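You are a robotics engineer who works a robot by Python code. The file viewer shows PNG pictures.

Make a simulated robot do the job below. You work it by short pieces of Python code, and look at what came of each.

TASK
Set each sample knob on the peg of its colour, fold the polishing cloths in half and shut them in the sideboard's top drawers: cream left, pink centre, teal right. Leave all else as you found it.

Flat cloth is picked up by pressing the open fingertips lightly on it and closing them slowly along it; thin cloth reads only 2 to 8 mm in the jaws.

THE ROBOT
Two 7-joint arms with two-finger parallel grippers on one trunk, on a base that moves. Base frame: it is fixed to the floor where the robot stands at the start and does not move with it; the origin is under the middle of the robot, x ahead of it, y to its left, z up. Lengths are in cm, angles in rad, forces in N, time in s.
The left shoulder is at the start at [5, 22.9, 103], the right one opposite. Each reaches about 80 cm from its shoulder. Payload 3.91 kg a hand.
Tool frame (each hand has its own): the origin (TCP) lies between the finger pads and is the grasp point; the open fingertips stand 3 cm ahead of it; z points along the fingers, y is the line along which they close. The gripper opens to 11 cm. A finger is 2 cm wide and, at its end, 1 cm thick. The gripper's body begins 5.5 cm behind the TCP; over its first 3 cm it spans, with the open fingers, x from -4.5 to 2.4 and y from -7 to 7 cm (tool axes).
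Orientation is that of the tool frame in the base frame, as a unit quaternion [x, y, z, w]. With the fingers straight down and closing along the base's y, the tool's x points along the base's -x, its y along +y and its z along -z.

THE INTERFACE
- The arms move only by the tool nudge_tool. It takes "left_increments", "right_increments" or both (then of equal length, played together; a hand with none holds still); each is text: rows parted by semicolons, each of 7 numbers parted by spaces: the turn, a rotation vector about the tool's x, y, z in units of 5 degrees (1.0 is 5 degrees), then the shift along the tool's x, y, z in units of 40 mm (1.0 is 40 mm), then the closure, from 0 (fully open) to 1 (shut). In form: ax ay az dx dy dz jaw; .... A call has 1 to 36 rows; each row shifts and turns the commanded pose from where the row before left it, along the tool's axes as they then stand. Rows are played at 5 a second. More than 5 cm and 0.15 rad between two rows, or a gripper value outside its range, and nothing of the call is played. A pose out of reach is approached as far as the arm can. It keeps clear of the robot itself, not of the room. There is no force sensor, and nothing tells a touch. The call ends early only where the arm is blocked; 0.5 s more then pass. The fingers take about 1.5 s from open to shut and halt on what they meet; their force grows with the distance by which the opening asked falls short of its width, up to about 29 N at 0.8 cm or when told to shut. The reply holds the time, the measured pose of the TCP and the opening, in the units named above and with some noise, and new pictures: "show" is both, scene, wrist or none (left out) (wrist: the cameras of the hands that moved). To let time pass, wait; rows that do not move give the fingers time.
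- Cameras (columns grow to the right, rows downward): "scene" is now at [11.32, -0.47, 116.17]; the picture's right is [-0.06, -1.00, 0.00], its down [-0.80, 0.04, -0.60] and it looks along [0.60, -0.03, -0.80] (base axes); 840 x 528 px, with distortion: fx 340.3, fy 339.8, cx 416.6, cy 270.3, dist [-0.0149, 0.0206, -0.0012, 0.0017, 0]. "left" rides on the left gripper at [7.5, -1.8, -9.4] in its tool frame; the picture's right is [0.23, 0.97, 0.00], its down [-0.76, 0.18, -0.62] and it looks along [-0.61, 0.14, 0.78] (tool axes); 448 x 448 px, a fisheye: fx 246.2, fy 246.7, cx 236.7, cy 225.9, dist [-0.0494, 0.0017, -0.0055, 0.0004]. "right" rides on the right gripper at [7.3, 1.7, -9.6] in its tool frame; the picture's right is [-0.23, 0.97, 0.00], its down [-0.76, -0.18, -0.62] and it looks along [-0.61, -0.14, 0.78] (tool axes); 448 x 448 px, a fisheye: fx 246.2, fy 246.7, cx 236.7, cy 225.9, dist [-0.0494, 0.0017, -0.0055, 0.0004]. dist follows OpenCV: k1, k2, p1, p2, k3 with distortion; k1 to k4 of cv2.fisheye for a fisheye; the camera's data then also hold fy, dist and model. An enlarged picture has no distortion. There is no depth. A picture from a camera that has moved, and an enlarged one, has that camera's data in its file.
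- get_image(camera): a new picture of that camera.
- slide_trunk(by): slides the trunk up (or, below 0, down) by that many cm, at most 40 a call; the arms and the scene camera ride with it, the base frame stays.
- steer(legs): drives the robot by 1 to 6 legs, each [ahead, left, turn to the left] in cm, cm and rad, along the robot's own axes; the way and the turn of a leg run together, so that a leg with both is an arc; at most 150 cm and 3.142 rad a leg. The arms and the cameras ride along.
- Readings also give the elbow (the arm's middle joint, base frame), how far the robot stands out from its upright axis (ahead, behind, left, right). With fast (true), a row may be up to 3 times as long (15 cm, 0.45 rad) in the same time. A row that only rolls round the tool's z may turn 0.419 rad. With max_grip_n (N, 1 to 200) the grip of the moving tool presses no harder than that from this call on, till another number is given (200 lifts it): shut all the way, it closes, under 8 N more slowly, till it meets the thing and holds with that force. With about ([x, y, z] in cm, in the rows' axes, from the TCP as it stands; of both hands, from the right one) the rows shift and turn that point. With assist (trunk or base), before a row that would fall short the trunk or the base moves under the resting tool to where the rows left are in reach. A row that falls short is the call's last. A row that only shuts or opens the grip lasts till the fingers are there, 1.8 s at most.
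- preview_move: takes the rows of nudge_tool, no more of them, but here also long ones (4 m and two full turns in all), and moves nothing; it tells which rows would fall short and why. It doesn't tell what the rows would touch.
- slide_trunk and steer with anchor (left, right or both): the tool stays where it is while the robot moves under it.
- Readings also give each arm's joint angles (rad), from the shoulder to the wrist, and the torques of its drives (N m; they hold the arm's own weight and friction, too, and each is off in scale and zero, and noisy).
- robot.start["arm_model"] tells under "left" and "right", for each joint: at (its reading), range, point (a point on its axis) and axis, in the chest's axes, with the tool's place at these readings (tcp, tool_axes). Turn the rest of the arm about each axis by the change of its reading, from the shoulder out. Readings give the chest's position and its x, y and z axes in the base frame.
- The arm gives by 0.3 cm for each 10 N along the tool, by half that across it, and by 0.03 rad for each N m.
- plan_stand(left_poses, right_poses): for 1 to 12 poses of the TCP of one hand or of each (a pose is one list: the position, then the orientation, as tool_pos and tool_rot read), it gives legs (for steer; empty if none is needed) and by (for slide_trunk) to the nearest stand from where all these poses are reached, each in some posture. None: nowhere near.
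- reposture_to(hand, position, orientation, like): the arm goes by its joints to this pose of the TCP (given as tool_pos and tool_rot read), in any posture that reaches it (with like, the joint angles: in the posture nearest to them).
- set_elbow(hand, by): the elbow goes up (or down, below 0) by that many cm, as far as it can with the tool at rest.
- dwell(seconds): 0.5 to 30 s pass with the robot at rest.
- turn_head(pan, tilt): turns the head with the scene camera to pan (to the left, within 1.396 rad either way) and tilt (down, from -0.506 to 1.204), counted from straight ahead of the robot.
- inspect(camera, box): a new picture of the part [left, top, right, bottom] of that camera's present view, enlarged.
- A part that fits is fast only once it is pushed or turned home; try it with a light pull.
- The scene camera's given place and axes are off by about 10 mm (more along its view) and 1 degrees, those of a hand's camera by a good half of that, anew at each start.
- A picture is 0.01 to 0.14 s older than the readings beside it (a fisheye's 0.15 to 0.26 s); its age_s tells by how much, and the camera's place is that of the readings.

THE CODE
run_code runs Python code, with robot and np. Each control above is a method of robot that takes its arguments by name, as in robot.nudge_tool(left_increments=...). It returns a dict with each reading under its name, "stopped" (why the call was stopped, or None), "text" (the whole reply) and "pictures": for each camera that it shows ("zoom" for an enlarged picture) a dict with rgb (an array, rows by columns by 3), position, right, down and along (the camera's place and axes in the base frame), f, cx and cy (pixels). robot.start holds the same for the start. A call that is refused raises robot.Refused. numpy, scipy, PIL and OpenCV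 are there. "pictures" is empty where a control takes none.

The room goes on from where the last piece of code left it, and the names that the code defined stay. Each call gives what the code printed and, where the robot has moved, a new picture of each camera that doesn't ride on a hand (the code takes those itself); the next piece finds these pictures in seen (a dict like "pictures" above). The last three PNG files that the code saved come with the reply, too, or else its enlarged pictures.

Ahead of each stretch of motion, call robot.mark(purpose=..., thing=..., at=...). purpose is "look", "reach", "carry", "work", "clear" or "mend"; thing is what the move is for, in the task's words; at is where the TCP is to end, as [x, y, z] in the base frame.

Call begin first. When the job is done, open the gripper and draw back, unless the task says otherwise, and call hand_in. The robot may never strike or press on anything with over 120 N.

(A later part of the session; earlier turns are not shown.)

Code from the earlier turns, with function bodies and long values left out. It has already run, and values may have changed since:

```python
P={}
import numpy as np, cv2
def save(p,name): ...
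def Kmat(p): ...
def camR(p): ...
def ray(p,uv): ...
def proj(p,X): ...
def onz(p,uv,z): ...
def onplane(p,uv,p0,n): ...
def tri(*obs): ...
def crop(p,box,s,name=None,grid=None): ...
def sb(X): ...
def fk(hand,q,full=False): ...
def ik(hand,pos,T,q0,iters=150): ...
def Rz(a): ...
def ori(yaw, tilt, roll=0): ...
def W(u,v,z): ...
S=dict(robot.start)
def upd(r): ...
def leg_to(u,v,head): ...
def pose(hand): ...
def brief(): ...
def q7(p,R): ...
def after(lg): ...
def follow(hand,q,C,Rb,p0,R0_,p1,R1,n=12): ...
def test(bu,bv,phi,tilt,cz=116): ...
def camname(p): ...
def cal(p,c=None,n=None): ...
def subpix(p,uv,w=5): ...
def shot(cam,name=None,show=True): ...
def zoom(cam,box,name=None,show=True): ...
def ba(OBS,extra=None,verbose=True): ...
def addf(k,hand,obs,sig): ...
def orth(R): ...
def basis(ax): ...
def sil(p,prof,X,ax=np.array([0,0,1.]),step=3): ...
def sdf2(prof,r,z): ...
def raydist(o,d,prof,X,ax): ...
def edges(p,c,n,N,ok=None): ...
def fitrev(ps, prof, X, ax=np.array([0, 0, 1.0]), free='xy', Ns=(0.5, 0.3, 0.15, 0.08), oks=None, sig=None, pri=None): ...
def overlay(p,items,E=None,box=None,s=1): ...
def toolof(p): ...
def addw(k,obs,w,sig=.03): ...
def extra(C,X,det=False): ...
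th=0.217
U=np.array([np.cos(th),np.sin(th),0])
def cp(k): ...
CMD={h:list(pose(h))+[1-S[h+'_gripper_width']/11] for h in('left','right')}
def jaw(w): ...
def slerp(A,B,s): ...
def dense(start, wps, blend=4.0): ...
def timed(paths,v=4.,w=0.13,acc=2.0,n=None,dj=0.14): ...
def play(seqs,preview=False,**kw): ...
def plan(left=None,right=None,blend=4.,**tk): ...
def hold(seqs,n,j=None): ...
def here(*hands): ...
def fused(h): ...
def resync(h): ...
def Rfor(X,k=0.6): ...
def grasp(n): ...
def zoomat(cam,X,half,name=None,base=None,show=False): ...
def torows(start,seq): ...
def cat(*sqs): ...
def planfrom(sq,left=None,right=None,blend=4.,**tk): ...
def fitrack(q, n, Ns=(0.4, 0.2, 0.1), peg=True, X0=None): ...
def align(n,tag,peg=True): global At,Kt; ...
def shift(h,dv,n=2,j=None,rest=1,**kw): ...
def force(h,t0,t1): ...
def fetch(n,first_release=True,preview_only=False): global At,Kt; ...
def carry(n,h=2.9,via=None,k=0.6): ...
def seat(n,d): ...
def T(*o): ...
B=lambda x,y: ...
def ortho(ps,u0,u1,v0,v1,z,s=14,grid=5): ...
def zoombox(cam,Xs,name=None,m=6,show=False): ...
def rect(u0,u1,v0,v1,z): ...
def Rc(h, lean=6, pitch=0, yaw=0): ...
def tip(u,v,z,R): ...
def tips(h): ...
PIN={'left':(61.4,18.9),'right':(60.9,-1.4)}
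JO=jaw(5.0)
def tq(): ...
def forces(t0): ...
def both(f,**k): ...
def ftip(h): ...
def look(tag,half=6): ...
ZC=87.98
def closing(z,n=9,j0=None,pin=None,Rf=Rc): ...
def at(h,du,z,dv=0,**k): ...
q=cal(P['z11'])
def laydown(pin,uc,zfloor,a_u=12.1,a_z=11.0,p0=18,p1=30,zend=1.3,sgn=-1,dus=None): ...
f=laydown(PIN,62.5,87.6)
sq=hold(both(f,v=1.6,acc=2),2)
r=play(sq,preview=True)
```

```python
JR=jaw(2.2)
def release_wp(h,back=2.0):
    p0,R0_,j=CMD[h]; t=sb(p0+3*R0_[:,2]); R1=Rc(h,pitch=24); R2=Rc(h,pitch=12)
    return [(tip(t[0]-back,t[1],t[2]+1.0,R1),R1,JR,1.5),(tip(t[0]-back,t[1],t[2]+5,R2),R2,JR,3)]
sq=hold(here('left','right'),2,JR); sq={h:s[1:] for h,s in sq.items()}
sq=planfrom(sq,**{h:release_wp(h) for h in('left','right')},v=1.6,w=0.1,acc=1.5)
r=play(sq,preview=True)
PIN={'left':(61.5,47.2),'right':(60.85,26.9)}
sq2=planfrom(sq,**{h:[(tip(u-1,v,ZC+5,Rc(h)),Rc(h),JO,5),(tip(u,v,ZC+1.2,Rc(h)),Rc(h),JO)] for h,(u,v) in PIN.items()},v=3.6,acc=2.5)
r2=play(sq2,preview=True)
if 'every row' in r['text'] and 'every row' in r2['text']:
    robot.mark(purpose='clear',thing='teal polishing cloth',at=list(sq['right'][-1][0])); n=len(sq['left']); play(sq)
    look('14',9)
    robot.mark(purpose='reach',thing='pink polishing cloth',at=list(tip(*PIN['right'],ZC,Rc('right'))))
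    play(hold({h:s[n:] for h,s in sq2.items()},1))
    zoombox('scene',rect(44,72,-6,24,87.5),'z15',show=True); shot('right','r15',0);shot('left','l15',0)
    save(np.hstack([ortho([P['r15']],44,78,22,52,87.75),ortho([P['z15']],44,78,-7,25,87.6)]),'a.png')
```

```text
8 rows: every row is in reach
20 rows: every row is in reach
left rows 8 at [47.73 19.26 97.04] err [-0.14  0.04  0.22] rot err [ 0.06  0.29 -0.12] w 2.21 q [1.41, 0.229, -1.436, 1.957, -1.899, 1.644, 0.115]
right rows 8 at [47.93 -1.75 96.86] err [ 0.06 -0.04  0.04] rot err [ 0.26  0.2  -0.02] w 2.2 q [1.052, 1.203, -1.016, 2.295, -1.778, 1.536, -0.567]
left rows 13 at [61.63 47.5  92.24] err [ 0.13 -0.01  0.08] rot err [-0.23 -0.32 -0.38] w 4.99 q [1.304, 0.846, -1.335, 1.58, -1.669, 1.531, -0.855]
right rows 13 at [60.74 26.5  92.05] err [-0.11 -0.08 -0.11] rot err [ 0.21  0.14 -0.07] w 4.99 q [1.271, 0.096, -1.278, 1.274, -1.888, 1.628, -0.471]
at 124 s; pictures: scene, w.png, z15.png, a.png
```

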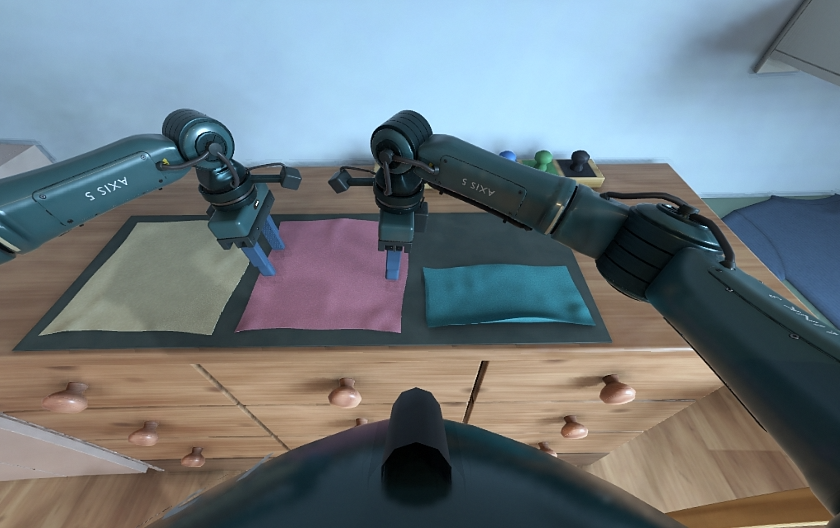

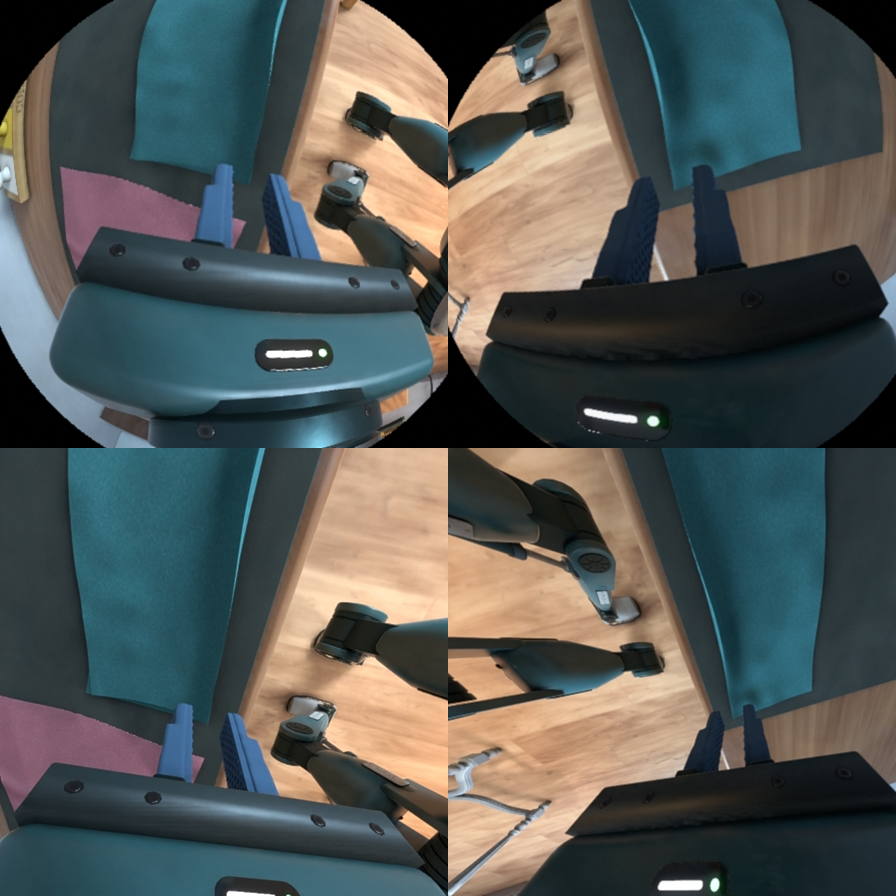

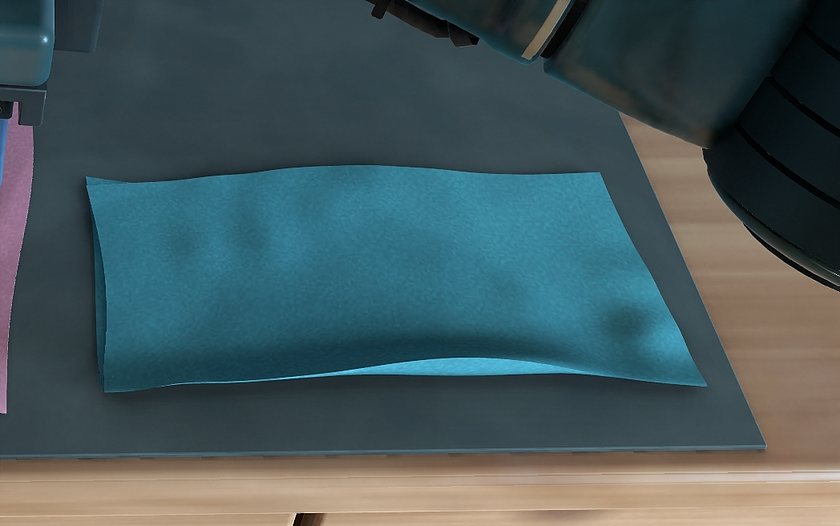

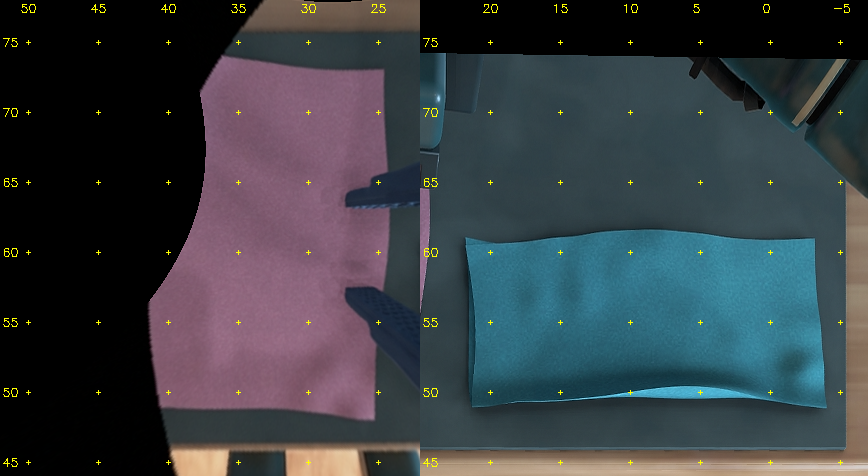

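```python
def pinch(name,tag):
    t0=tq()
    robot.mark(purpose='work',thing=name+' polishing cloth',at=list(tip(*PIN['right'],ZC,Rc('right'))))
    a=hold(both(lambda h:[(tip(*PIN[h],ZC-0.33,Rc(h)),Rc(h),JO)],n=3,acc=1.),1)
    sq=hold(cat(a,closing(ZC-0.3)),2); play(sq); print(forces(t0), ftip('left'),ftip('right'))
    v0,v1=PIN['right'][1]-4.5,PIN['left'][1]+4.5
    look(tag,5); z=zoombox('scene',rect(46,77,v0,v1,87.5),'z'+tag,show=True); save(ortho([z],44,78,v0,v1,87.5,s=16),'a.png')
pinch('pink','16')
```

```text
left rows 15 at [61.57 47.57 91.06] err [0.07 0.06 0.4 ] rot err [-0.46 -0.21 -0.23] w 0.19 q [1.279, 0.843, -1.342, 1.569, -1.679, 1.504, -0.86]
right rows 15 at [60.76 26.66 91.06] err [-0.09  0.08  0.4 ] rot err [ 0.28  0.05 -0.07] w 0.22 q [1.253, 0.096, -1.29, 1.26, -1.899, 1.602, -0.482]
{'left': array([-0.6 ,  0.46, -2.75]), 'right': array([ 1.5 , -0.55, -4.58])} [61.53 47.18 87.99] [60.76 26.88 88.05]
at 129 s; pictures: scene, w.png, z16.png, a.png
```

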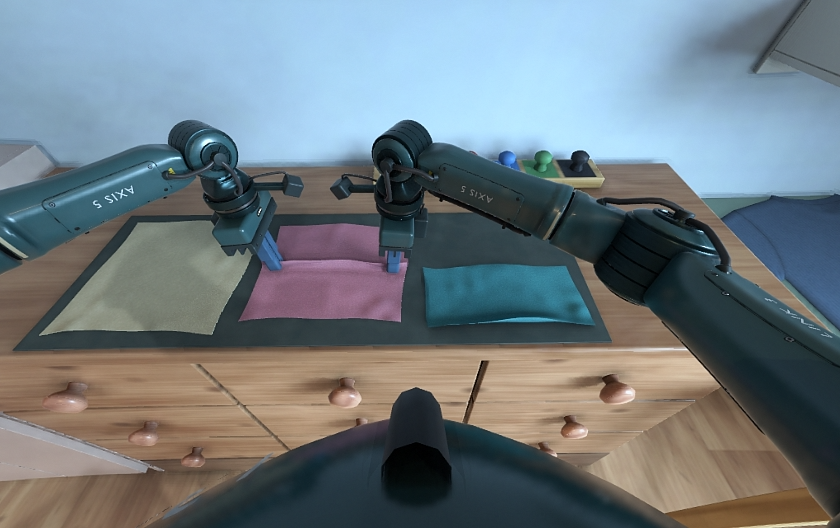

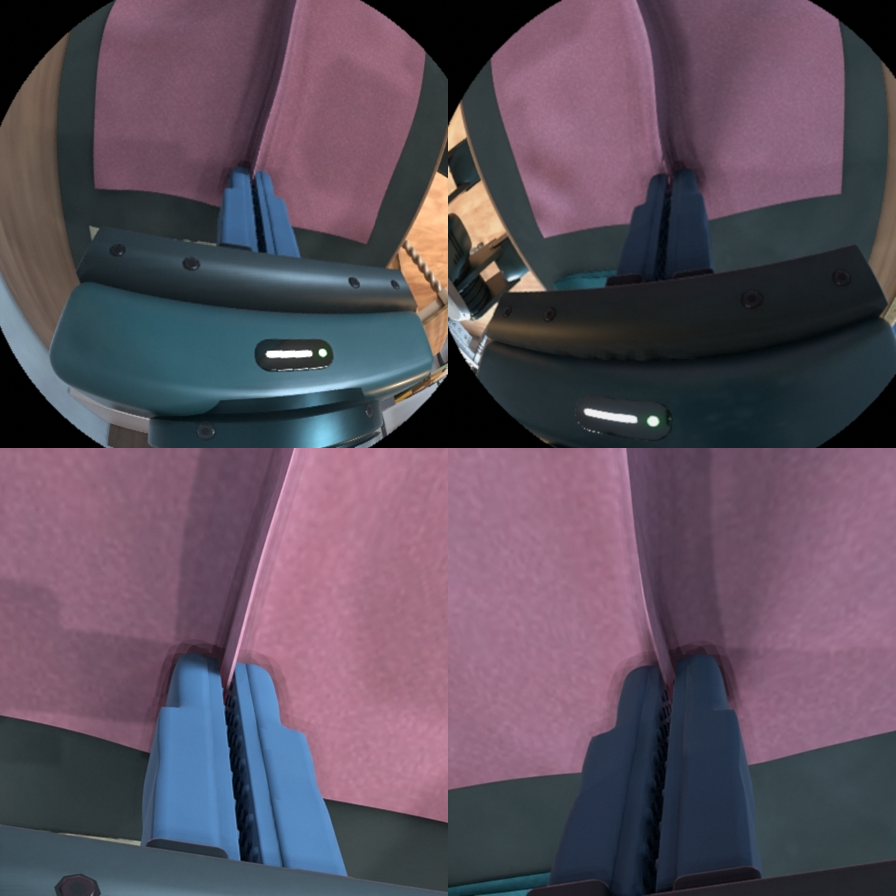

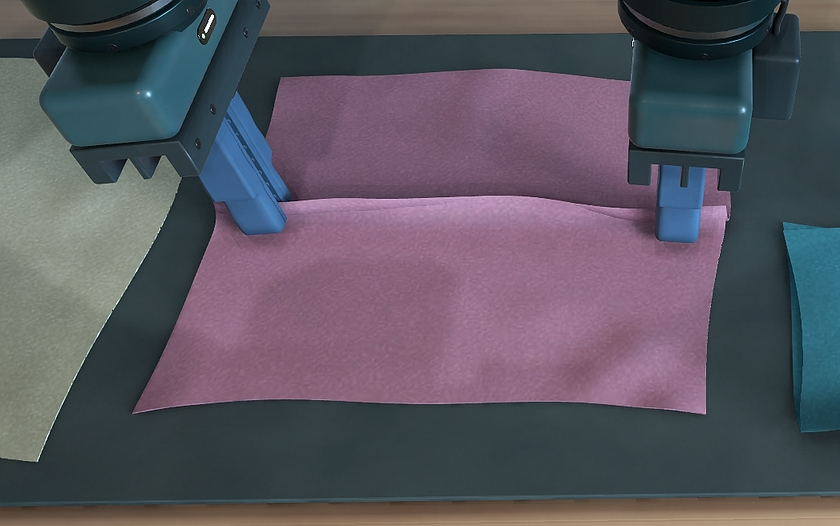

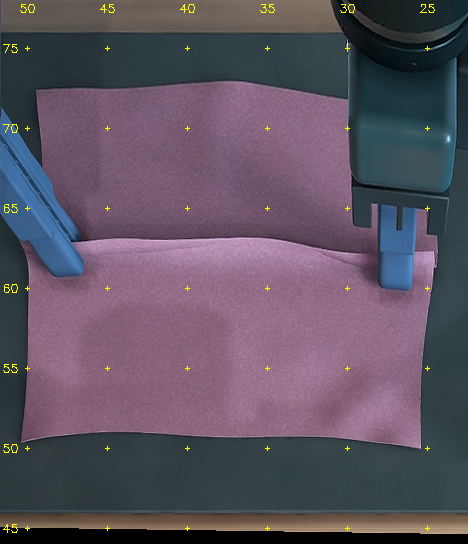

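```python
def fold(name,tag):
    sq=hold(both(lambda h:[at(h,0.6,ZC+6,pitch=6),at(h,1.5,ZC+11.8,pitch=18)],v=2.0,acc=2),3)
    f=laydown(PIN,62.5,87.6)
    sq=hold(planfrom(sq,**{h:f(h) for h in('left','right')},v=1.6,acc=2),1); r=play(sq,preview=True)
    if 'every row' in r['text']:
        robot.mark(purpose='work',thing=name+' polishing cloth',at=list(f('right')[-1][0]))
        play(sq); print(ftip('left'),ftip('right')); look(tag,8)
fold('pink','17')
```

```text
26 rows: every row is in reach
left rows 26 at [48.98 47.51 91.64] err [-0.02 -0.    0.16] rot err [ 0.01 -0.08 -0.22] w 0.19 q [1.052, 1.319, -1.363, 2.431, -2.33, 1.168, -0.363]
right rows 26 at [48.93 26.63 91.61] err [-0.06  0.04  0.13] rot err [0.25 0.1  0.17] w 0.22 q [1.213, 0.234, -1.541, 2.056, -2.438, 1.665, 0.129]
[50.46 47.17 88.98] [50.48 26.9  88.98]
at 134 s; pictures: scene, w.png
```

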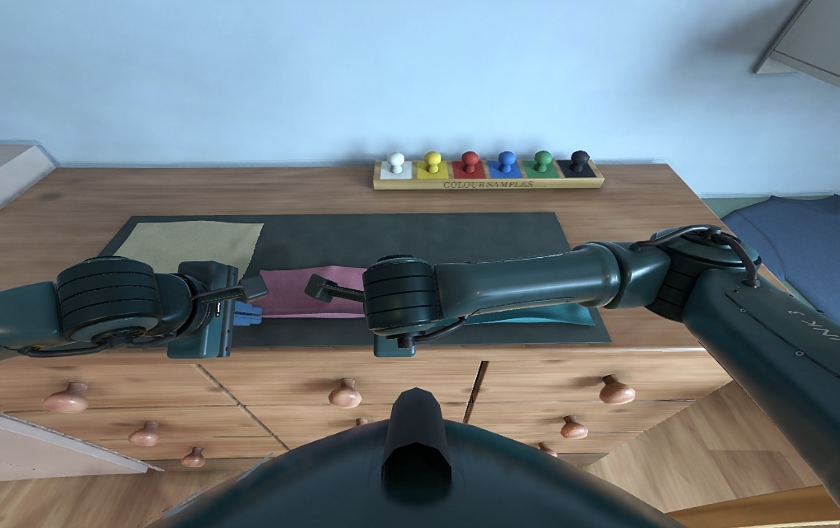

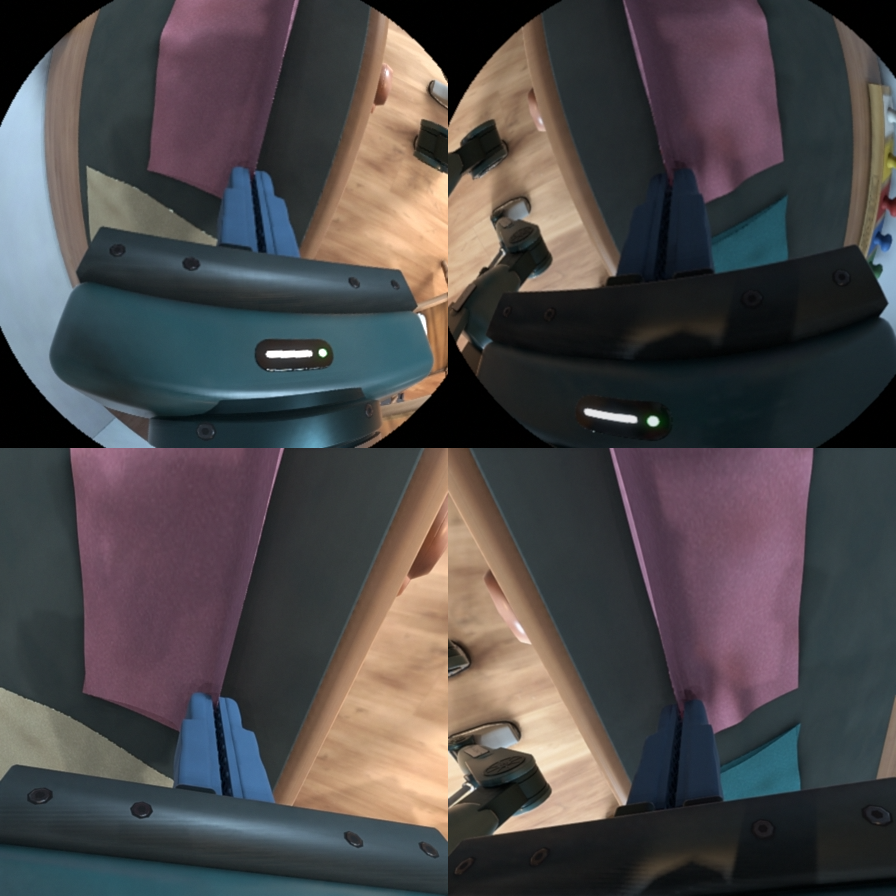

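```python
def letgo(name):
    sq=hold(here('left','right'),2,JR); sq={h:s[1:] for h,s in sq.items()}
    sq=planfrom(sq,**{h:release_wp(h) for h in('left','right')},v=1.8,w=0.1,acc=1.5)
    r=play(sq,preview=True)
    if 'every row' in r['text']:
        robot.mark(purpose='clear',thing=name+' polishing cloth',at=list(sq['right'][-1][0])); play(sq); return True
def walk(u,v,phi,**kw):
    c=np.array(S['chest position']); A=np.array(S['chest axes']); S['robot x, y, heading']=[c[0],c[1],float(np.arctan2(A[0][1],A[0][0]))]
    lg=leg_to(u,v,th+phi); print('leg',lg); r=upd(robot.steer(legs=[lg],**kw)); resync('left'); resync('right'); brief(); return r
if letgo('pink'):
    look('18',9)
    robot.mark(purpose='reach',thing='cream polishing cloth',at=list(W(61,56,91)))
    walk(9.5,51.5,0)
    z=zoombox('scene',rect(46,77,51,81,87.5),'z19'); z2=zoombox('scene',rect(46,66,22,52,87.5),'z19p')
    look('19',9)
    save(np.vstack([ortho([z2,z],44,78,22,82,87.5),ortho([P['l19']],44,78,22,82,87.75)]),'a.png')
```

```text
7 rows: every row is in reach
left rows 7 at [47.89 47.59 96.96] err [0.02 0.07 0.14] rot err [ 0.04 -0.04 -0.27] w 2.19 q [1.3, 1.248, -1.295, 2.321, -1.754, 1.449, -0.511]
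right rows 7 at [47.94 26.53 96.81] err [ 0.07 -0.05 -0.01] rot err [0.06 0.2  0.28] w 2.18 q [1.306, 0.222, -1.349, 1.963, -1.97, 1.726, 0.051]
leg [-1.54, 28.01, 0.0119]
t 139.8 base [ 9.48 51.66] 0.211 chest [  9.48  51.47 115.99]
  left [46.32 76.1  96.93] z [ 0.21 -0.1  -0.97] y [-0.98 -0.01 -0.21] w 2.19 q [1.3, 1.246, -1.293, 2.32, -1.754, 1.449, -0.511] elb [ 25.92 103.56 113.36]
  right [46.59 54.98 96.81] z [ 0.2   0.11 -0.97] y [0.98 0.01 0.21] w 2.18 q [1.307, 0.222, -1.347, 1.963, -1.97, 1.728, 0.052] elb [ 44.23  23.56 108.56]
at 140 s; pictures: scene, w.png, a.png
```

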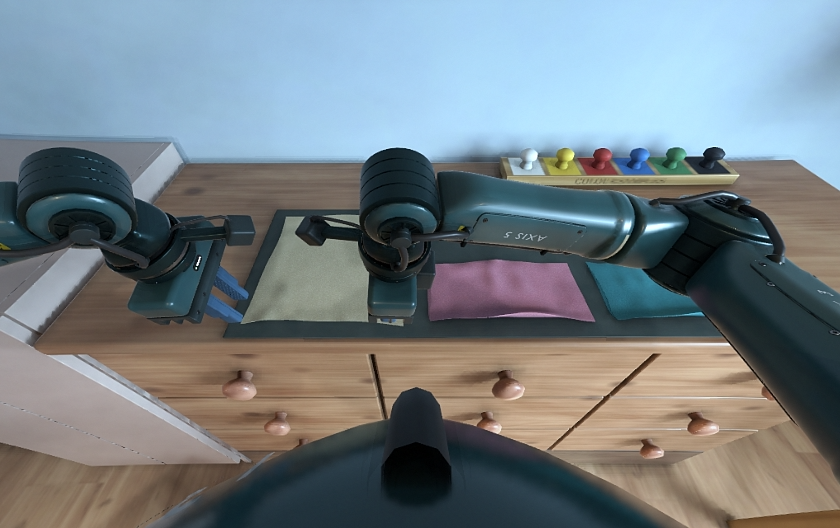

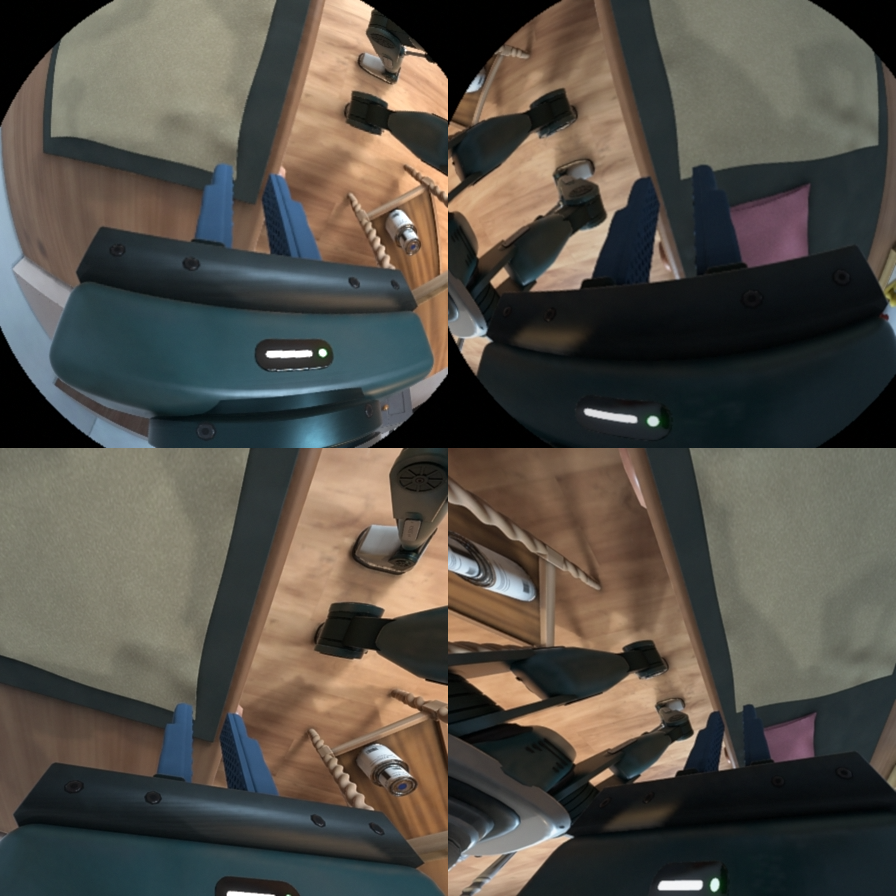

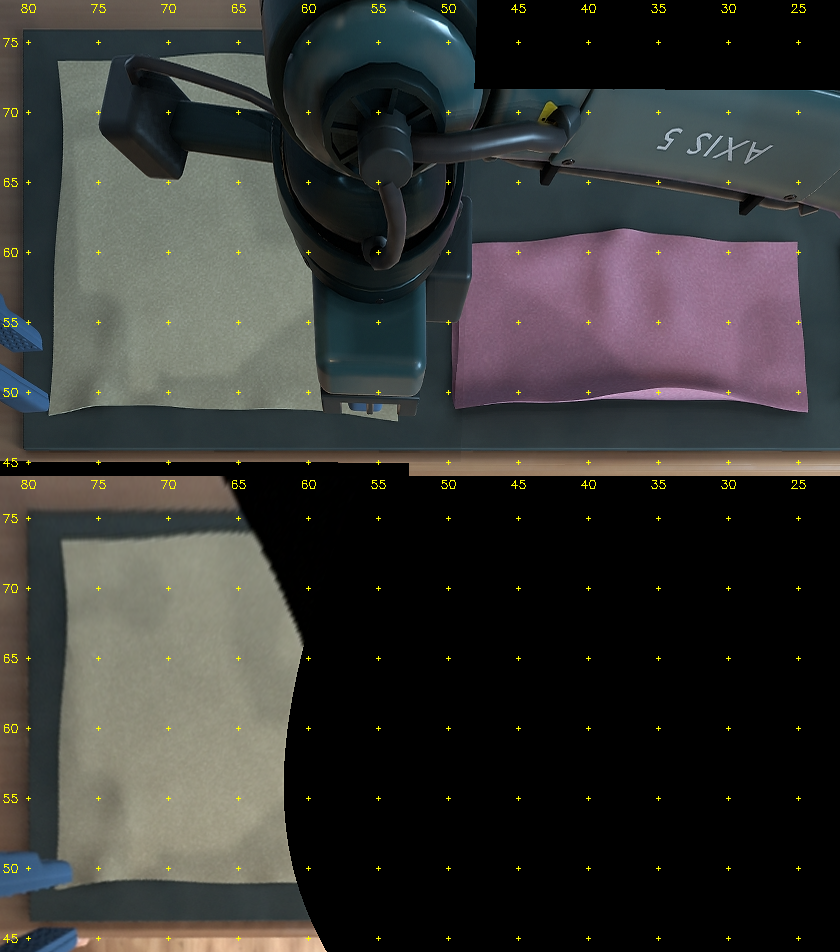

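```python
a=zoom('left',[330,150,448,330],'zl19t',0); b=zoom('right',[0,10,150,330],'zr19t',0); c=zoom('left',[320,0,448,170],'zl19k',0)
for z in (a,b,c): print(z['f'],z['cx'],z['cy'],z['rgb'].shape)
save(cv2.resize(np.hstack([a['rgb'],b['rgb'],c['rgb']]),None,fx=1.3,fy=1.3),'a.png')
print(sb(onz(cal(P['l19']),[(350,196),(405,167)],0)))
# what the planner makes of stands with the hands at the crease
for name,(vr,vl) in {'teal':(-1.4,18.9),'cream':(55.2,75.4)}.items():
    for u in (72,78,84):
        r=robot.plan_stand(left_poses=[q7(tip(u,vl,ZC,Rc('left')),Rc('left'))],right_poses=[q7(tip(u,vr,ZC,Rc('right')),Rc('right'))])
        print(name,u,r['legs'],r['by'],after(r['legs']) if r['legs'] else None)
```

```text
378.6 -123.4 181.2 (448, 448, 3)
104.4 223.8 223.8 (448, 448, 3)
235.5 -57.2 504.8 (448, 448, 3)
[[  2.11 102.87   0.  ]
 [-20.51  77.92   0.  ]]
teal 72 None None None
teal 78 None None None
teal 84 None None None
cream 72 None None None
cream 78 None None None
cream 84 None None None
at 140 s; pictures: scene, a.png
```

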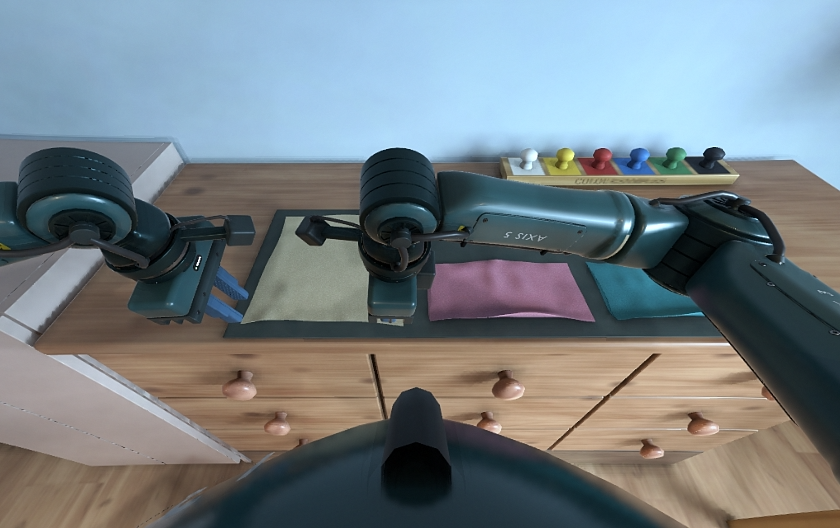

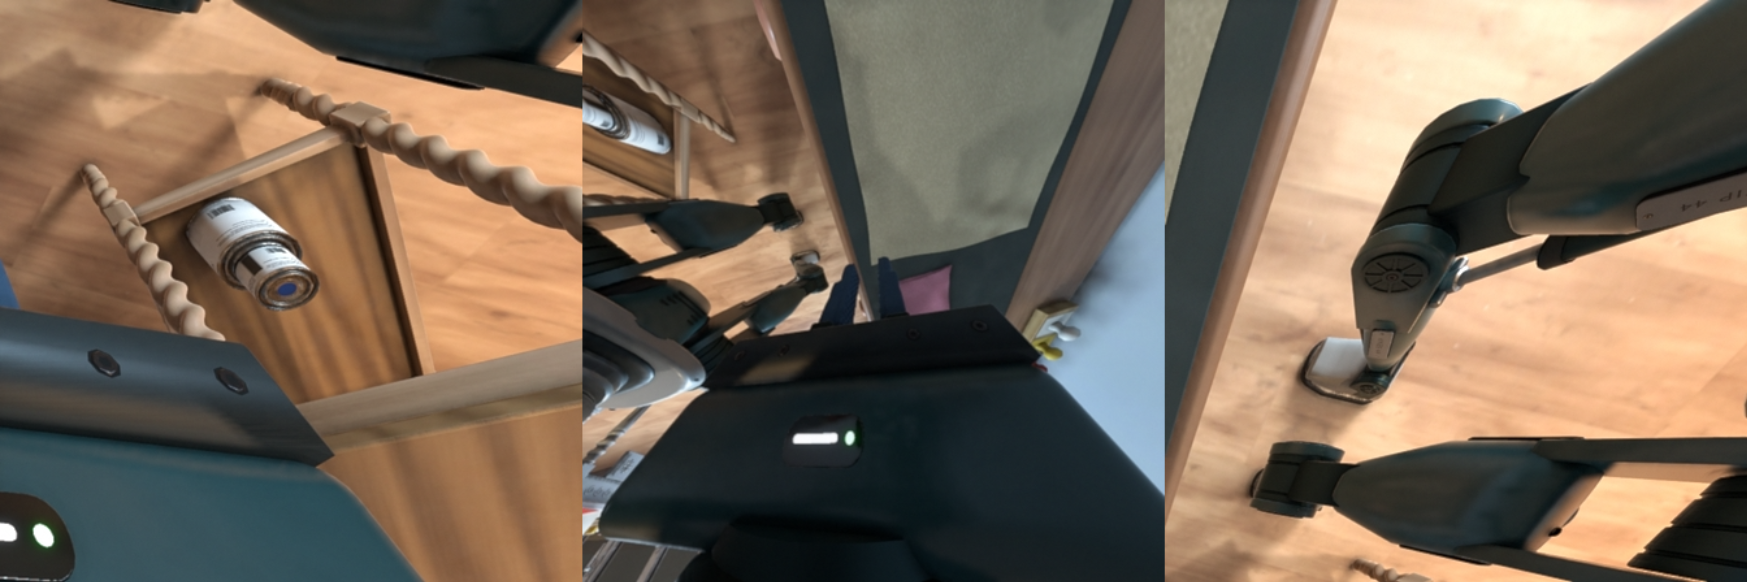

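```python
def RB(X):
    return np.array(S['chest axes'])@(np.array(X)-np.r_[S['chest position'][:2],0])
k=cal(P['zl19k']); Q=lambda x,y,o=896:np.array([x/1.3-o,y/1.3])
print('toes',[RB(x) for x in onz(k,[Q(1303,378),Q(1250,485)],1)], RB(onz(cal(P['r19']),(595-448,166),1)))
d=zoom('right',[0,70,170,340],'zr19k',0); print(d['f'])
e=zoom('right',[0,90,140,200],'zr19k2',0); f_=zoom('right',[20,150,170,300],'zr19k3',0)
save(cv2.resize(np.hstack([P['zl19k']['rgb'],e['rgb'],f_['rgb']]),None,fx=1.3,fy=1.3),'a.png')
print(RB(k['position']),RB(cal(e)['position']))
```

```text
toes [array([ 8.64, -9.59,  1.01]), array([ 9.89, 14.29,  0.99])] [ 10.52 -13.56   1.01]
104.4
[ 36.95  18.66 108.17] [ 36.99   9.09 106.54]
at 140 s; pictures: a.png
```

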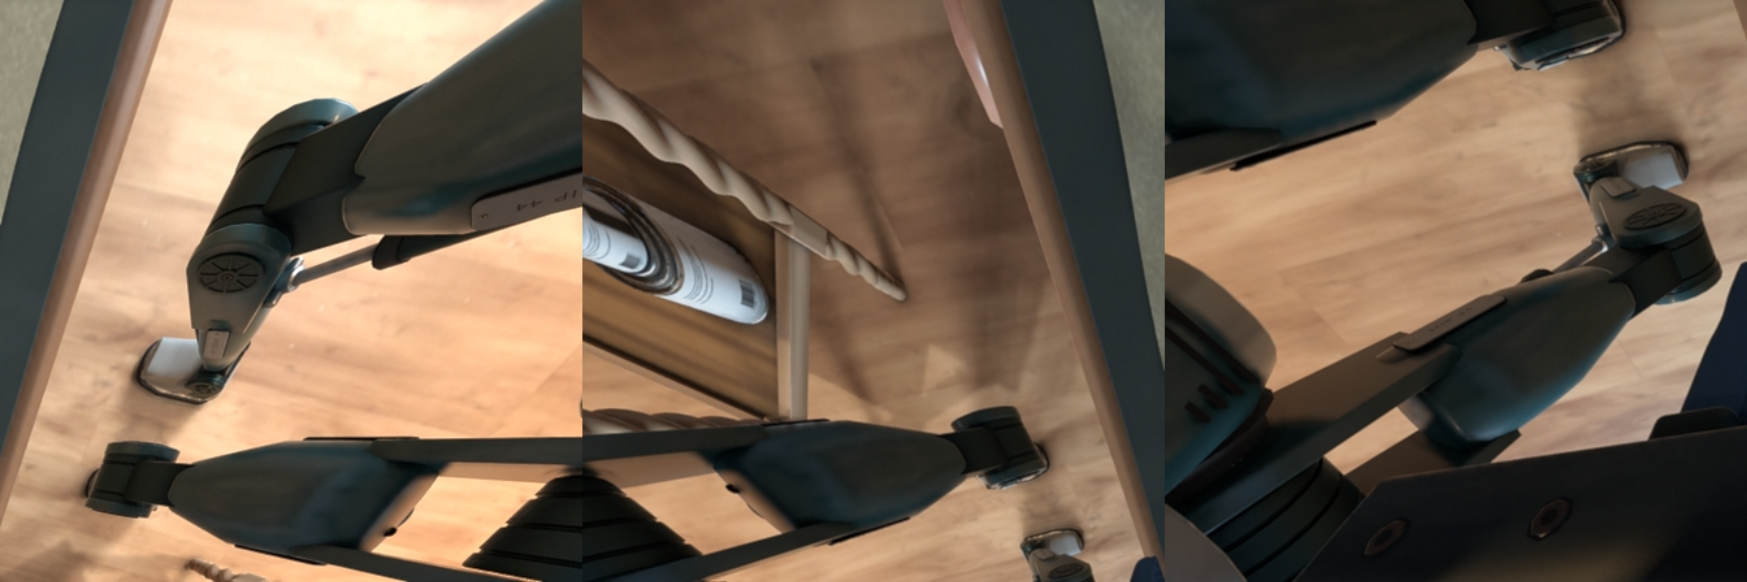

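```python
def floor(k):
    p=P[k]; im=ortho([p],-90,50,-60,130,0,s=2.2,grid=20); cv2.putText(im,k,(30,40),0,.7,(0,255,0),2); return im
ks=['l11','r11','l14','r14','l18','r18','l19','r19','l6']
ims=[floor(k) for k in ks]
save(np.vstack([np.hstack(ims[i:i+3]) for i in (0,3,6)]),'a.png')
print(sb(onz(cal(P['zr11']),[(147,320)],0)))
```

```text
[-130.69  -71.77    0.  ]
at 140 s; pictures: a.png
```

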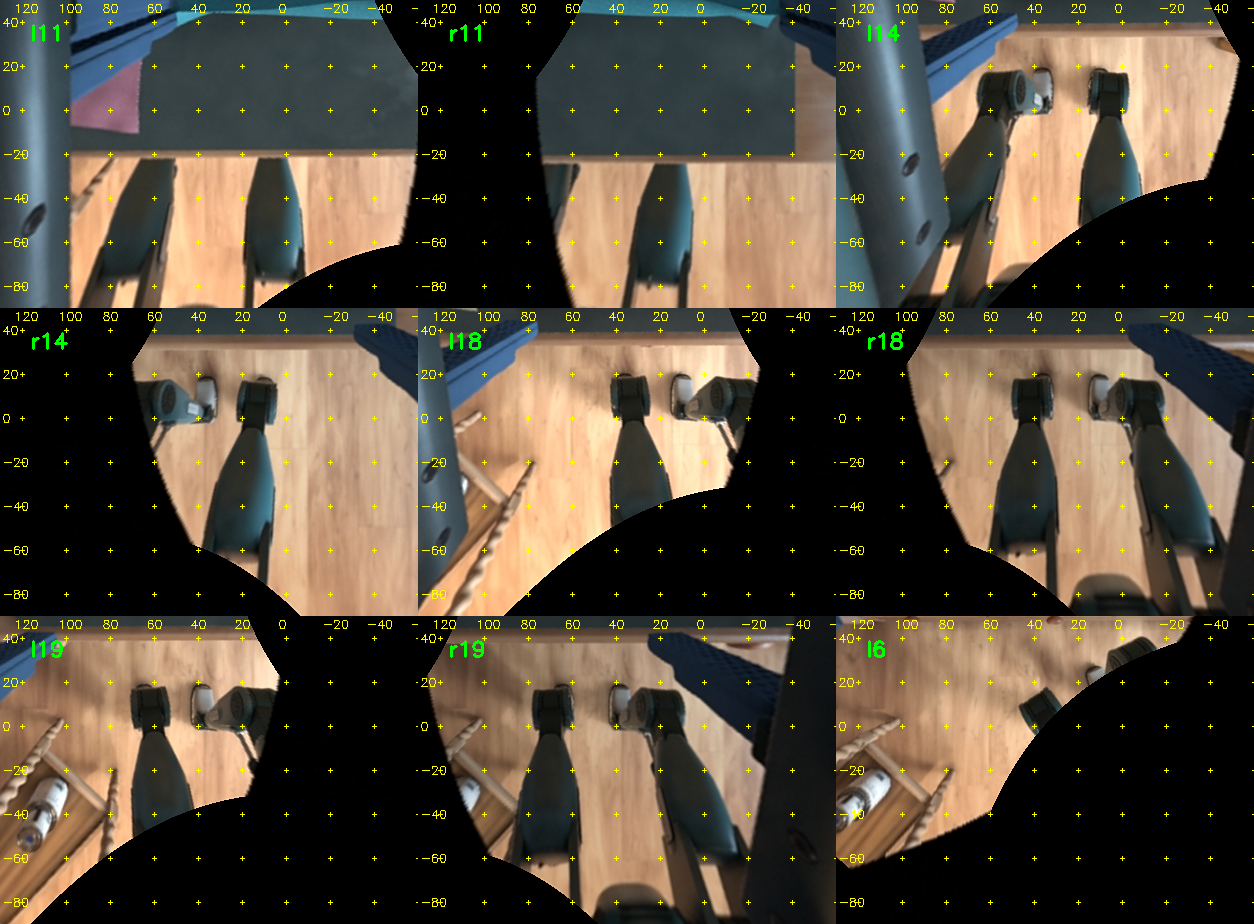

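```python
PIN={'left':(61.4,75.4),'right':(60.85,55.15)}
sq=plan(**{h:[(tip(u-1.5,v,ZC+4.5,Rc(h)),Rc(h),JO,4),(tip(u,v,ZC+1.2,Rc(h)),Rc(h),JO)] for h,(u,v) in PIN.items()},v=3.2,acc=2.5)
r=play(sq,preview=True)
if 'every row' in r['text']:
    robot.mark(purpose='reach',thing='cream polishing cloth',at=list(tip(*PIN['right'],ZC,Rc('right'))))
    play(sq); pinch('cream','20')
```

```text
8 rows: every row is in reach
left rows 8 at [61.49 75.83 92.22] err [0.09 0.12 0.06] rot err [-0.02  0.17  0.08] w 5.04 q [1.309, 0.792, -1.332, 1.499, -1.674, 1.545, -0.892]
right rows 8 at [60.66 55.11 92.18] err [-0.19  0.28  0.02] rot err [-0.11  0.17  0.09] w 5.02 q [1.316, 0.091, -1.328, 1.206, -1.836, 1.59, -0.501]
left rows 15 at [61.46 75.92 91.  ] err [0.06 0.21 0.34] rot err [ 0.02 -0.24  0.1 ] w 0.2 q [1.286, 0.792, -1.339, 1.499, -1.693, 1.515, -0.888]
right rows 15 at [60.67 55.01 90.99] err [-0.18  0.17  0.33] rot err [ 0.32 -0.35 -0.26] w 0.19 q [1.295, 0.094, -1.34, 1.206, -1.854, 1.557, -0.503]
{'left': array([ 0.26,  0.31, -6.83]), 'right': array([ 0.06, -0.14, -5.5 ])} [61.41 75.51 87.98] [60.66 55.32 88.01]
at 147 s; pictures: scene, w.png, z20.png, a.png
```

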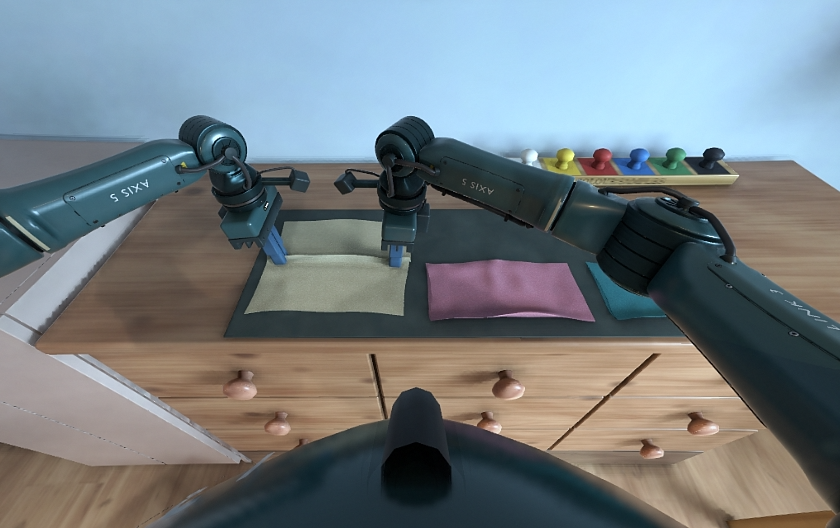

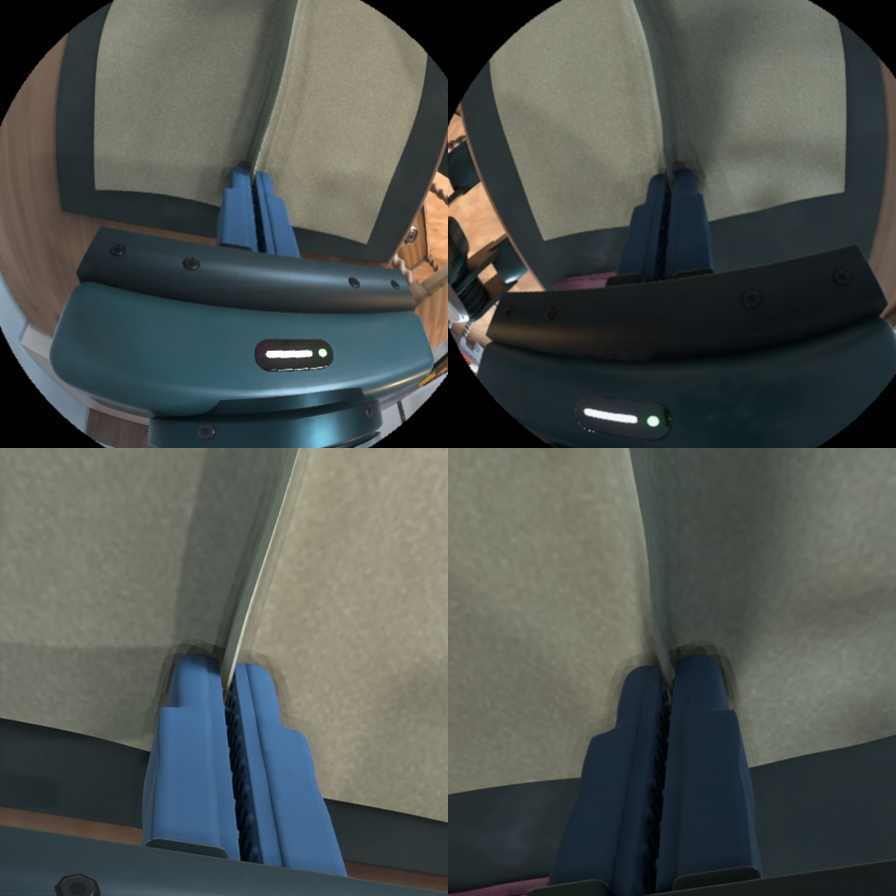

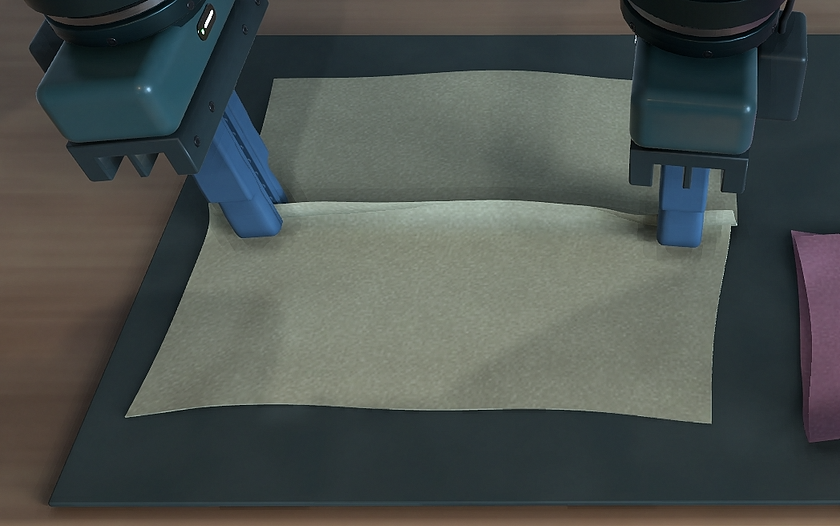

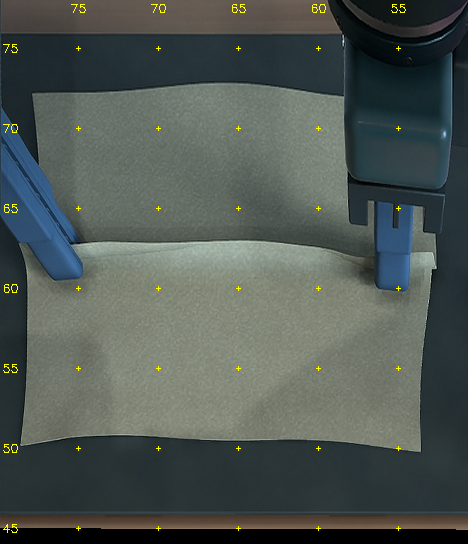

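```python
fold('cream','21')
if S['left_gripper_width']<0.5 and tips('left')[0]<52 and letgo('cream'):
    look('22',9)
    save(np.vstack([ortho([P['l22']],44,66,50,82,87.9,s=20),ortho([P['r22']],44,66,50,82,87.9,s=20)]),'a.png')
```

```text
26 rows: every row is in reach
left rows 26 at [48.85 75.7  91.68] err [-0.14 -0.02  0.2 ] rot err [-0.21  0.11  0.05] w 0.2 q [1.077, 1.276, -1.37, 2.381, -2.311, 1.168, -0.384]
right rows 26 at [48.99 54.98 91.44] err [-0.01  0.15 -0.04] rot err [0.02 0.2  0.12] w 0.19 q [1.269, 0.243, -1.578, 2.021, -2.4, 1.613, 0.145]
[50.37 75.4  89.02] [50.39 55.2  88.84]
7 rows: every row is in reach
left rows 7 at [47.75 75.88 97.01] err [-0.12  0.17  0.19] rot err [-0.22  0.09  0.02] w 2.21 q [1.312, 1.206, -1.297, 2.264, -1.745, 1.454, -0.534]
right rows 7 at [47.74 54.88 96.82] err [-0.12  0.04  0.  ] rot err [ 0.14 -0.04  0.11] w 2.18 q [1.323, 0.232, -1.354, 1.934, -1.962, 1.707, 0.031]
at 154 s; pictures: scene, w.png, a.png
```

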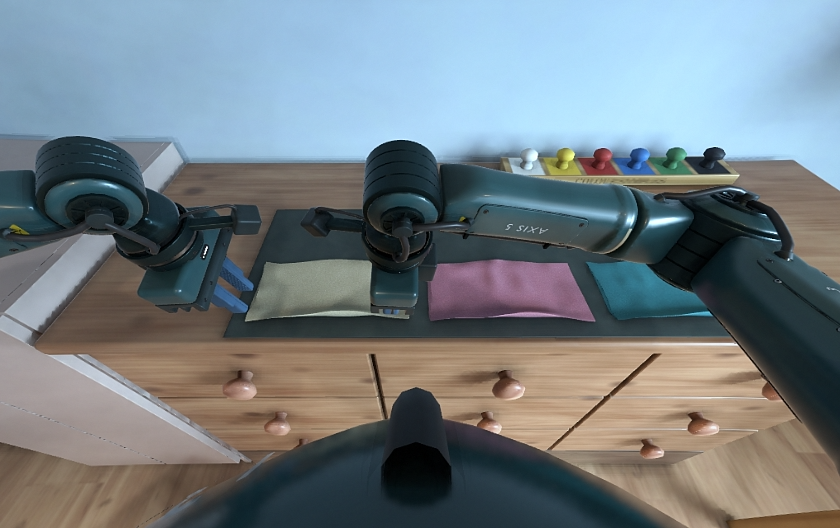

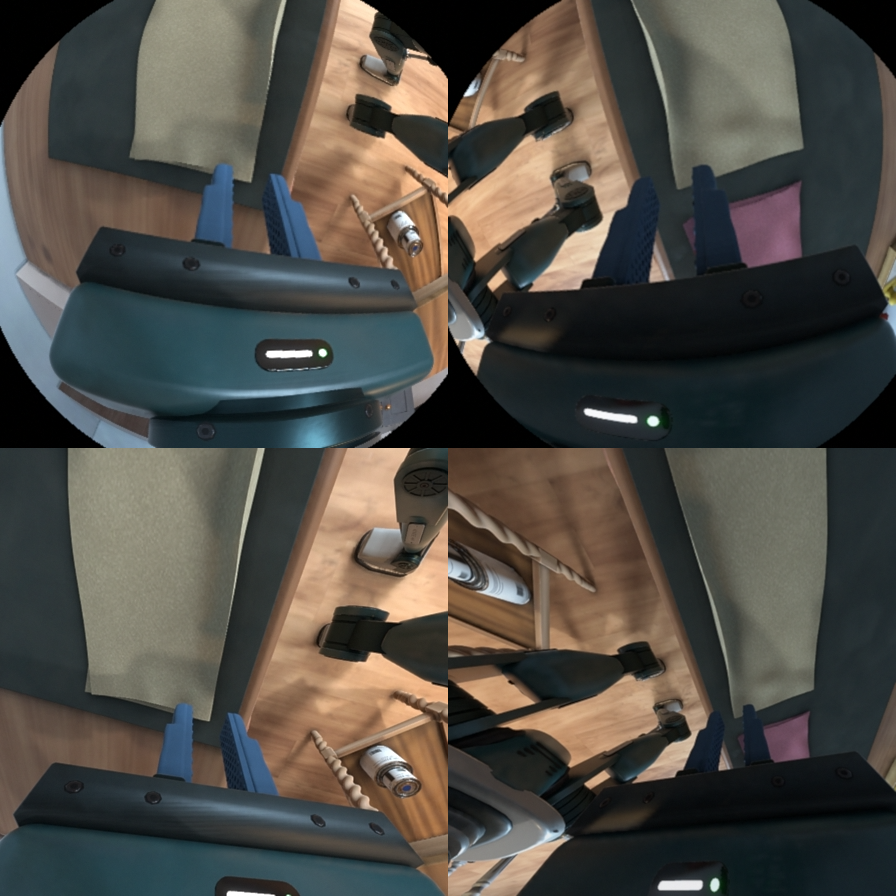

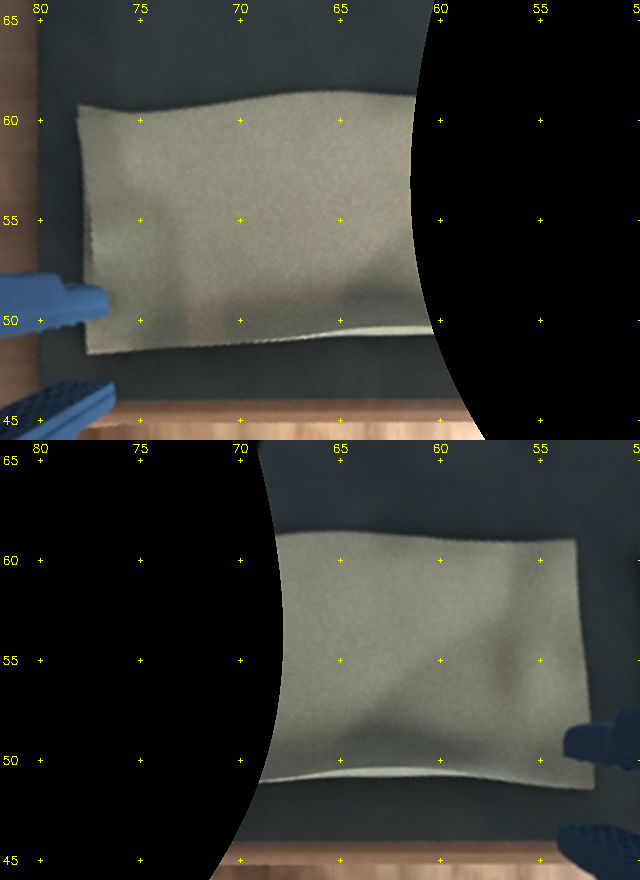

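```python
zoomat('scene',W(44.5,82.3,73.7),5,'zd1L',show=True); zoomat('scene',W(44.5,35.4,73.7),5,'zd1C',show=True)
zoombox('scene',rect(46,66,50,81,87.5),'z22c')
robot.mark(purpose='reach',thing='left top drawer',at=list(W(20.6,80.5,97)))
walk(-7,44,0.35)
zoomat('scene',W(44.5,82.3,73.7),5,'zd2L',show=True); zoomat('scene',W(44.5,35.4,73.7),5,'zd2C')
look('23',9)
```

```text
leg [-17.64, -4.61, 0.35]
t 156.0 base [-6.94 43.84] 0.578 chest [ -6.92  43.86 115.94]
  left [20.32 80.23 96.98] z [ 0.23 -0.03 -0.97] y [-0.91 -0.35 -0.21] w 2.21 q [1.311, 1.208, -1.299, 2.264, -1.749, 1.454, -0.534] elb [ -8.64  97.97 113.18]
  right [27.66 60.57 96.81] z [ 0.16  0.17 -0.97] y [0.91 0.35 0.21] w 2.18 q [1.323, 0.232, -1.354, 1.932, -1.962, 1.705, 0.031] elb [ 35.76  29.91 108.69]
at 156 s; pictures: scene, zd1C.png, zd2L.png, w.png
```

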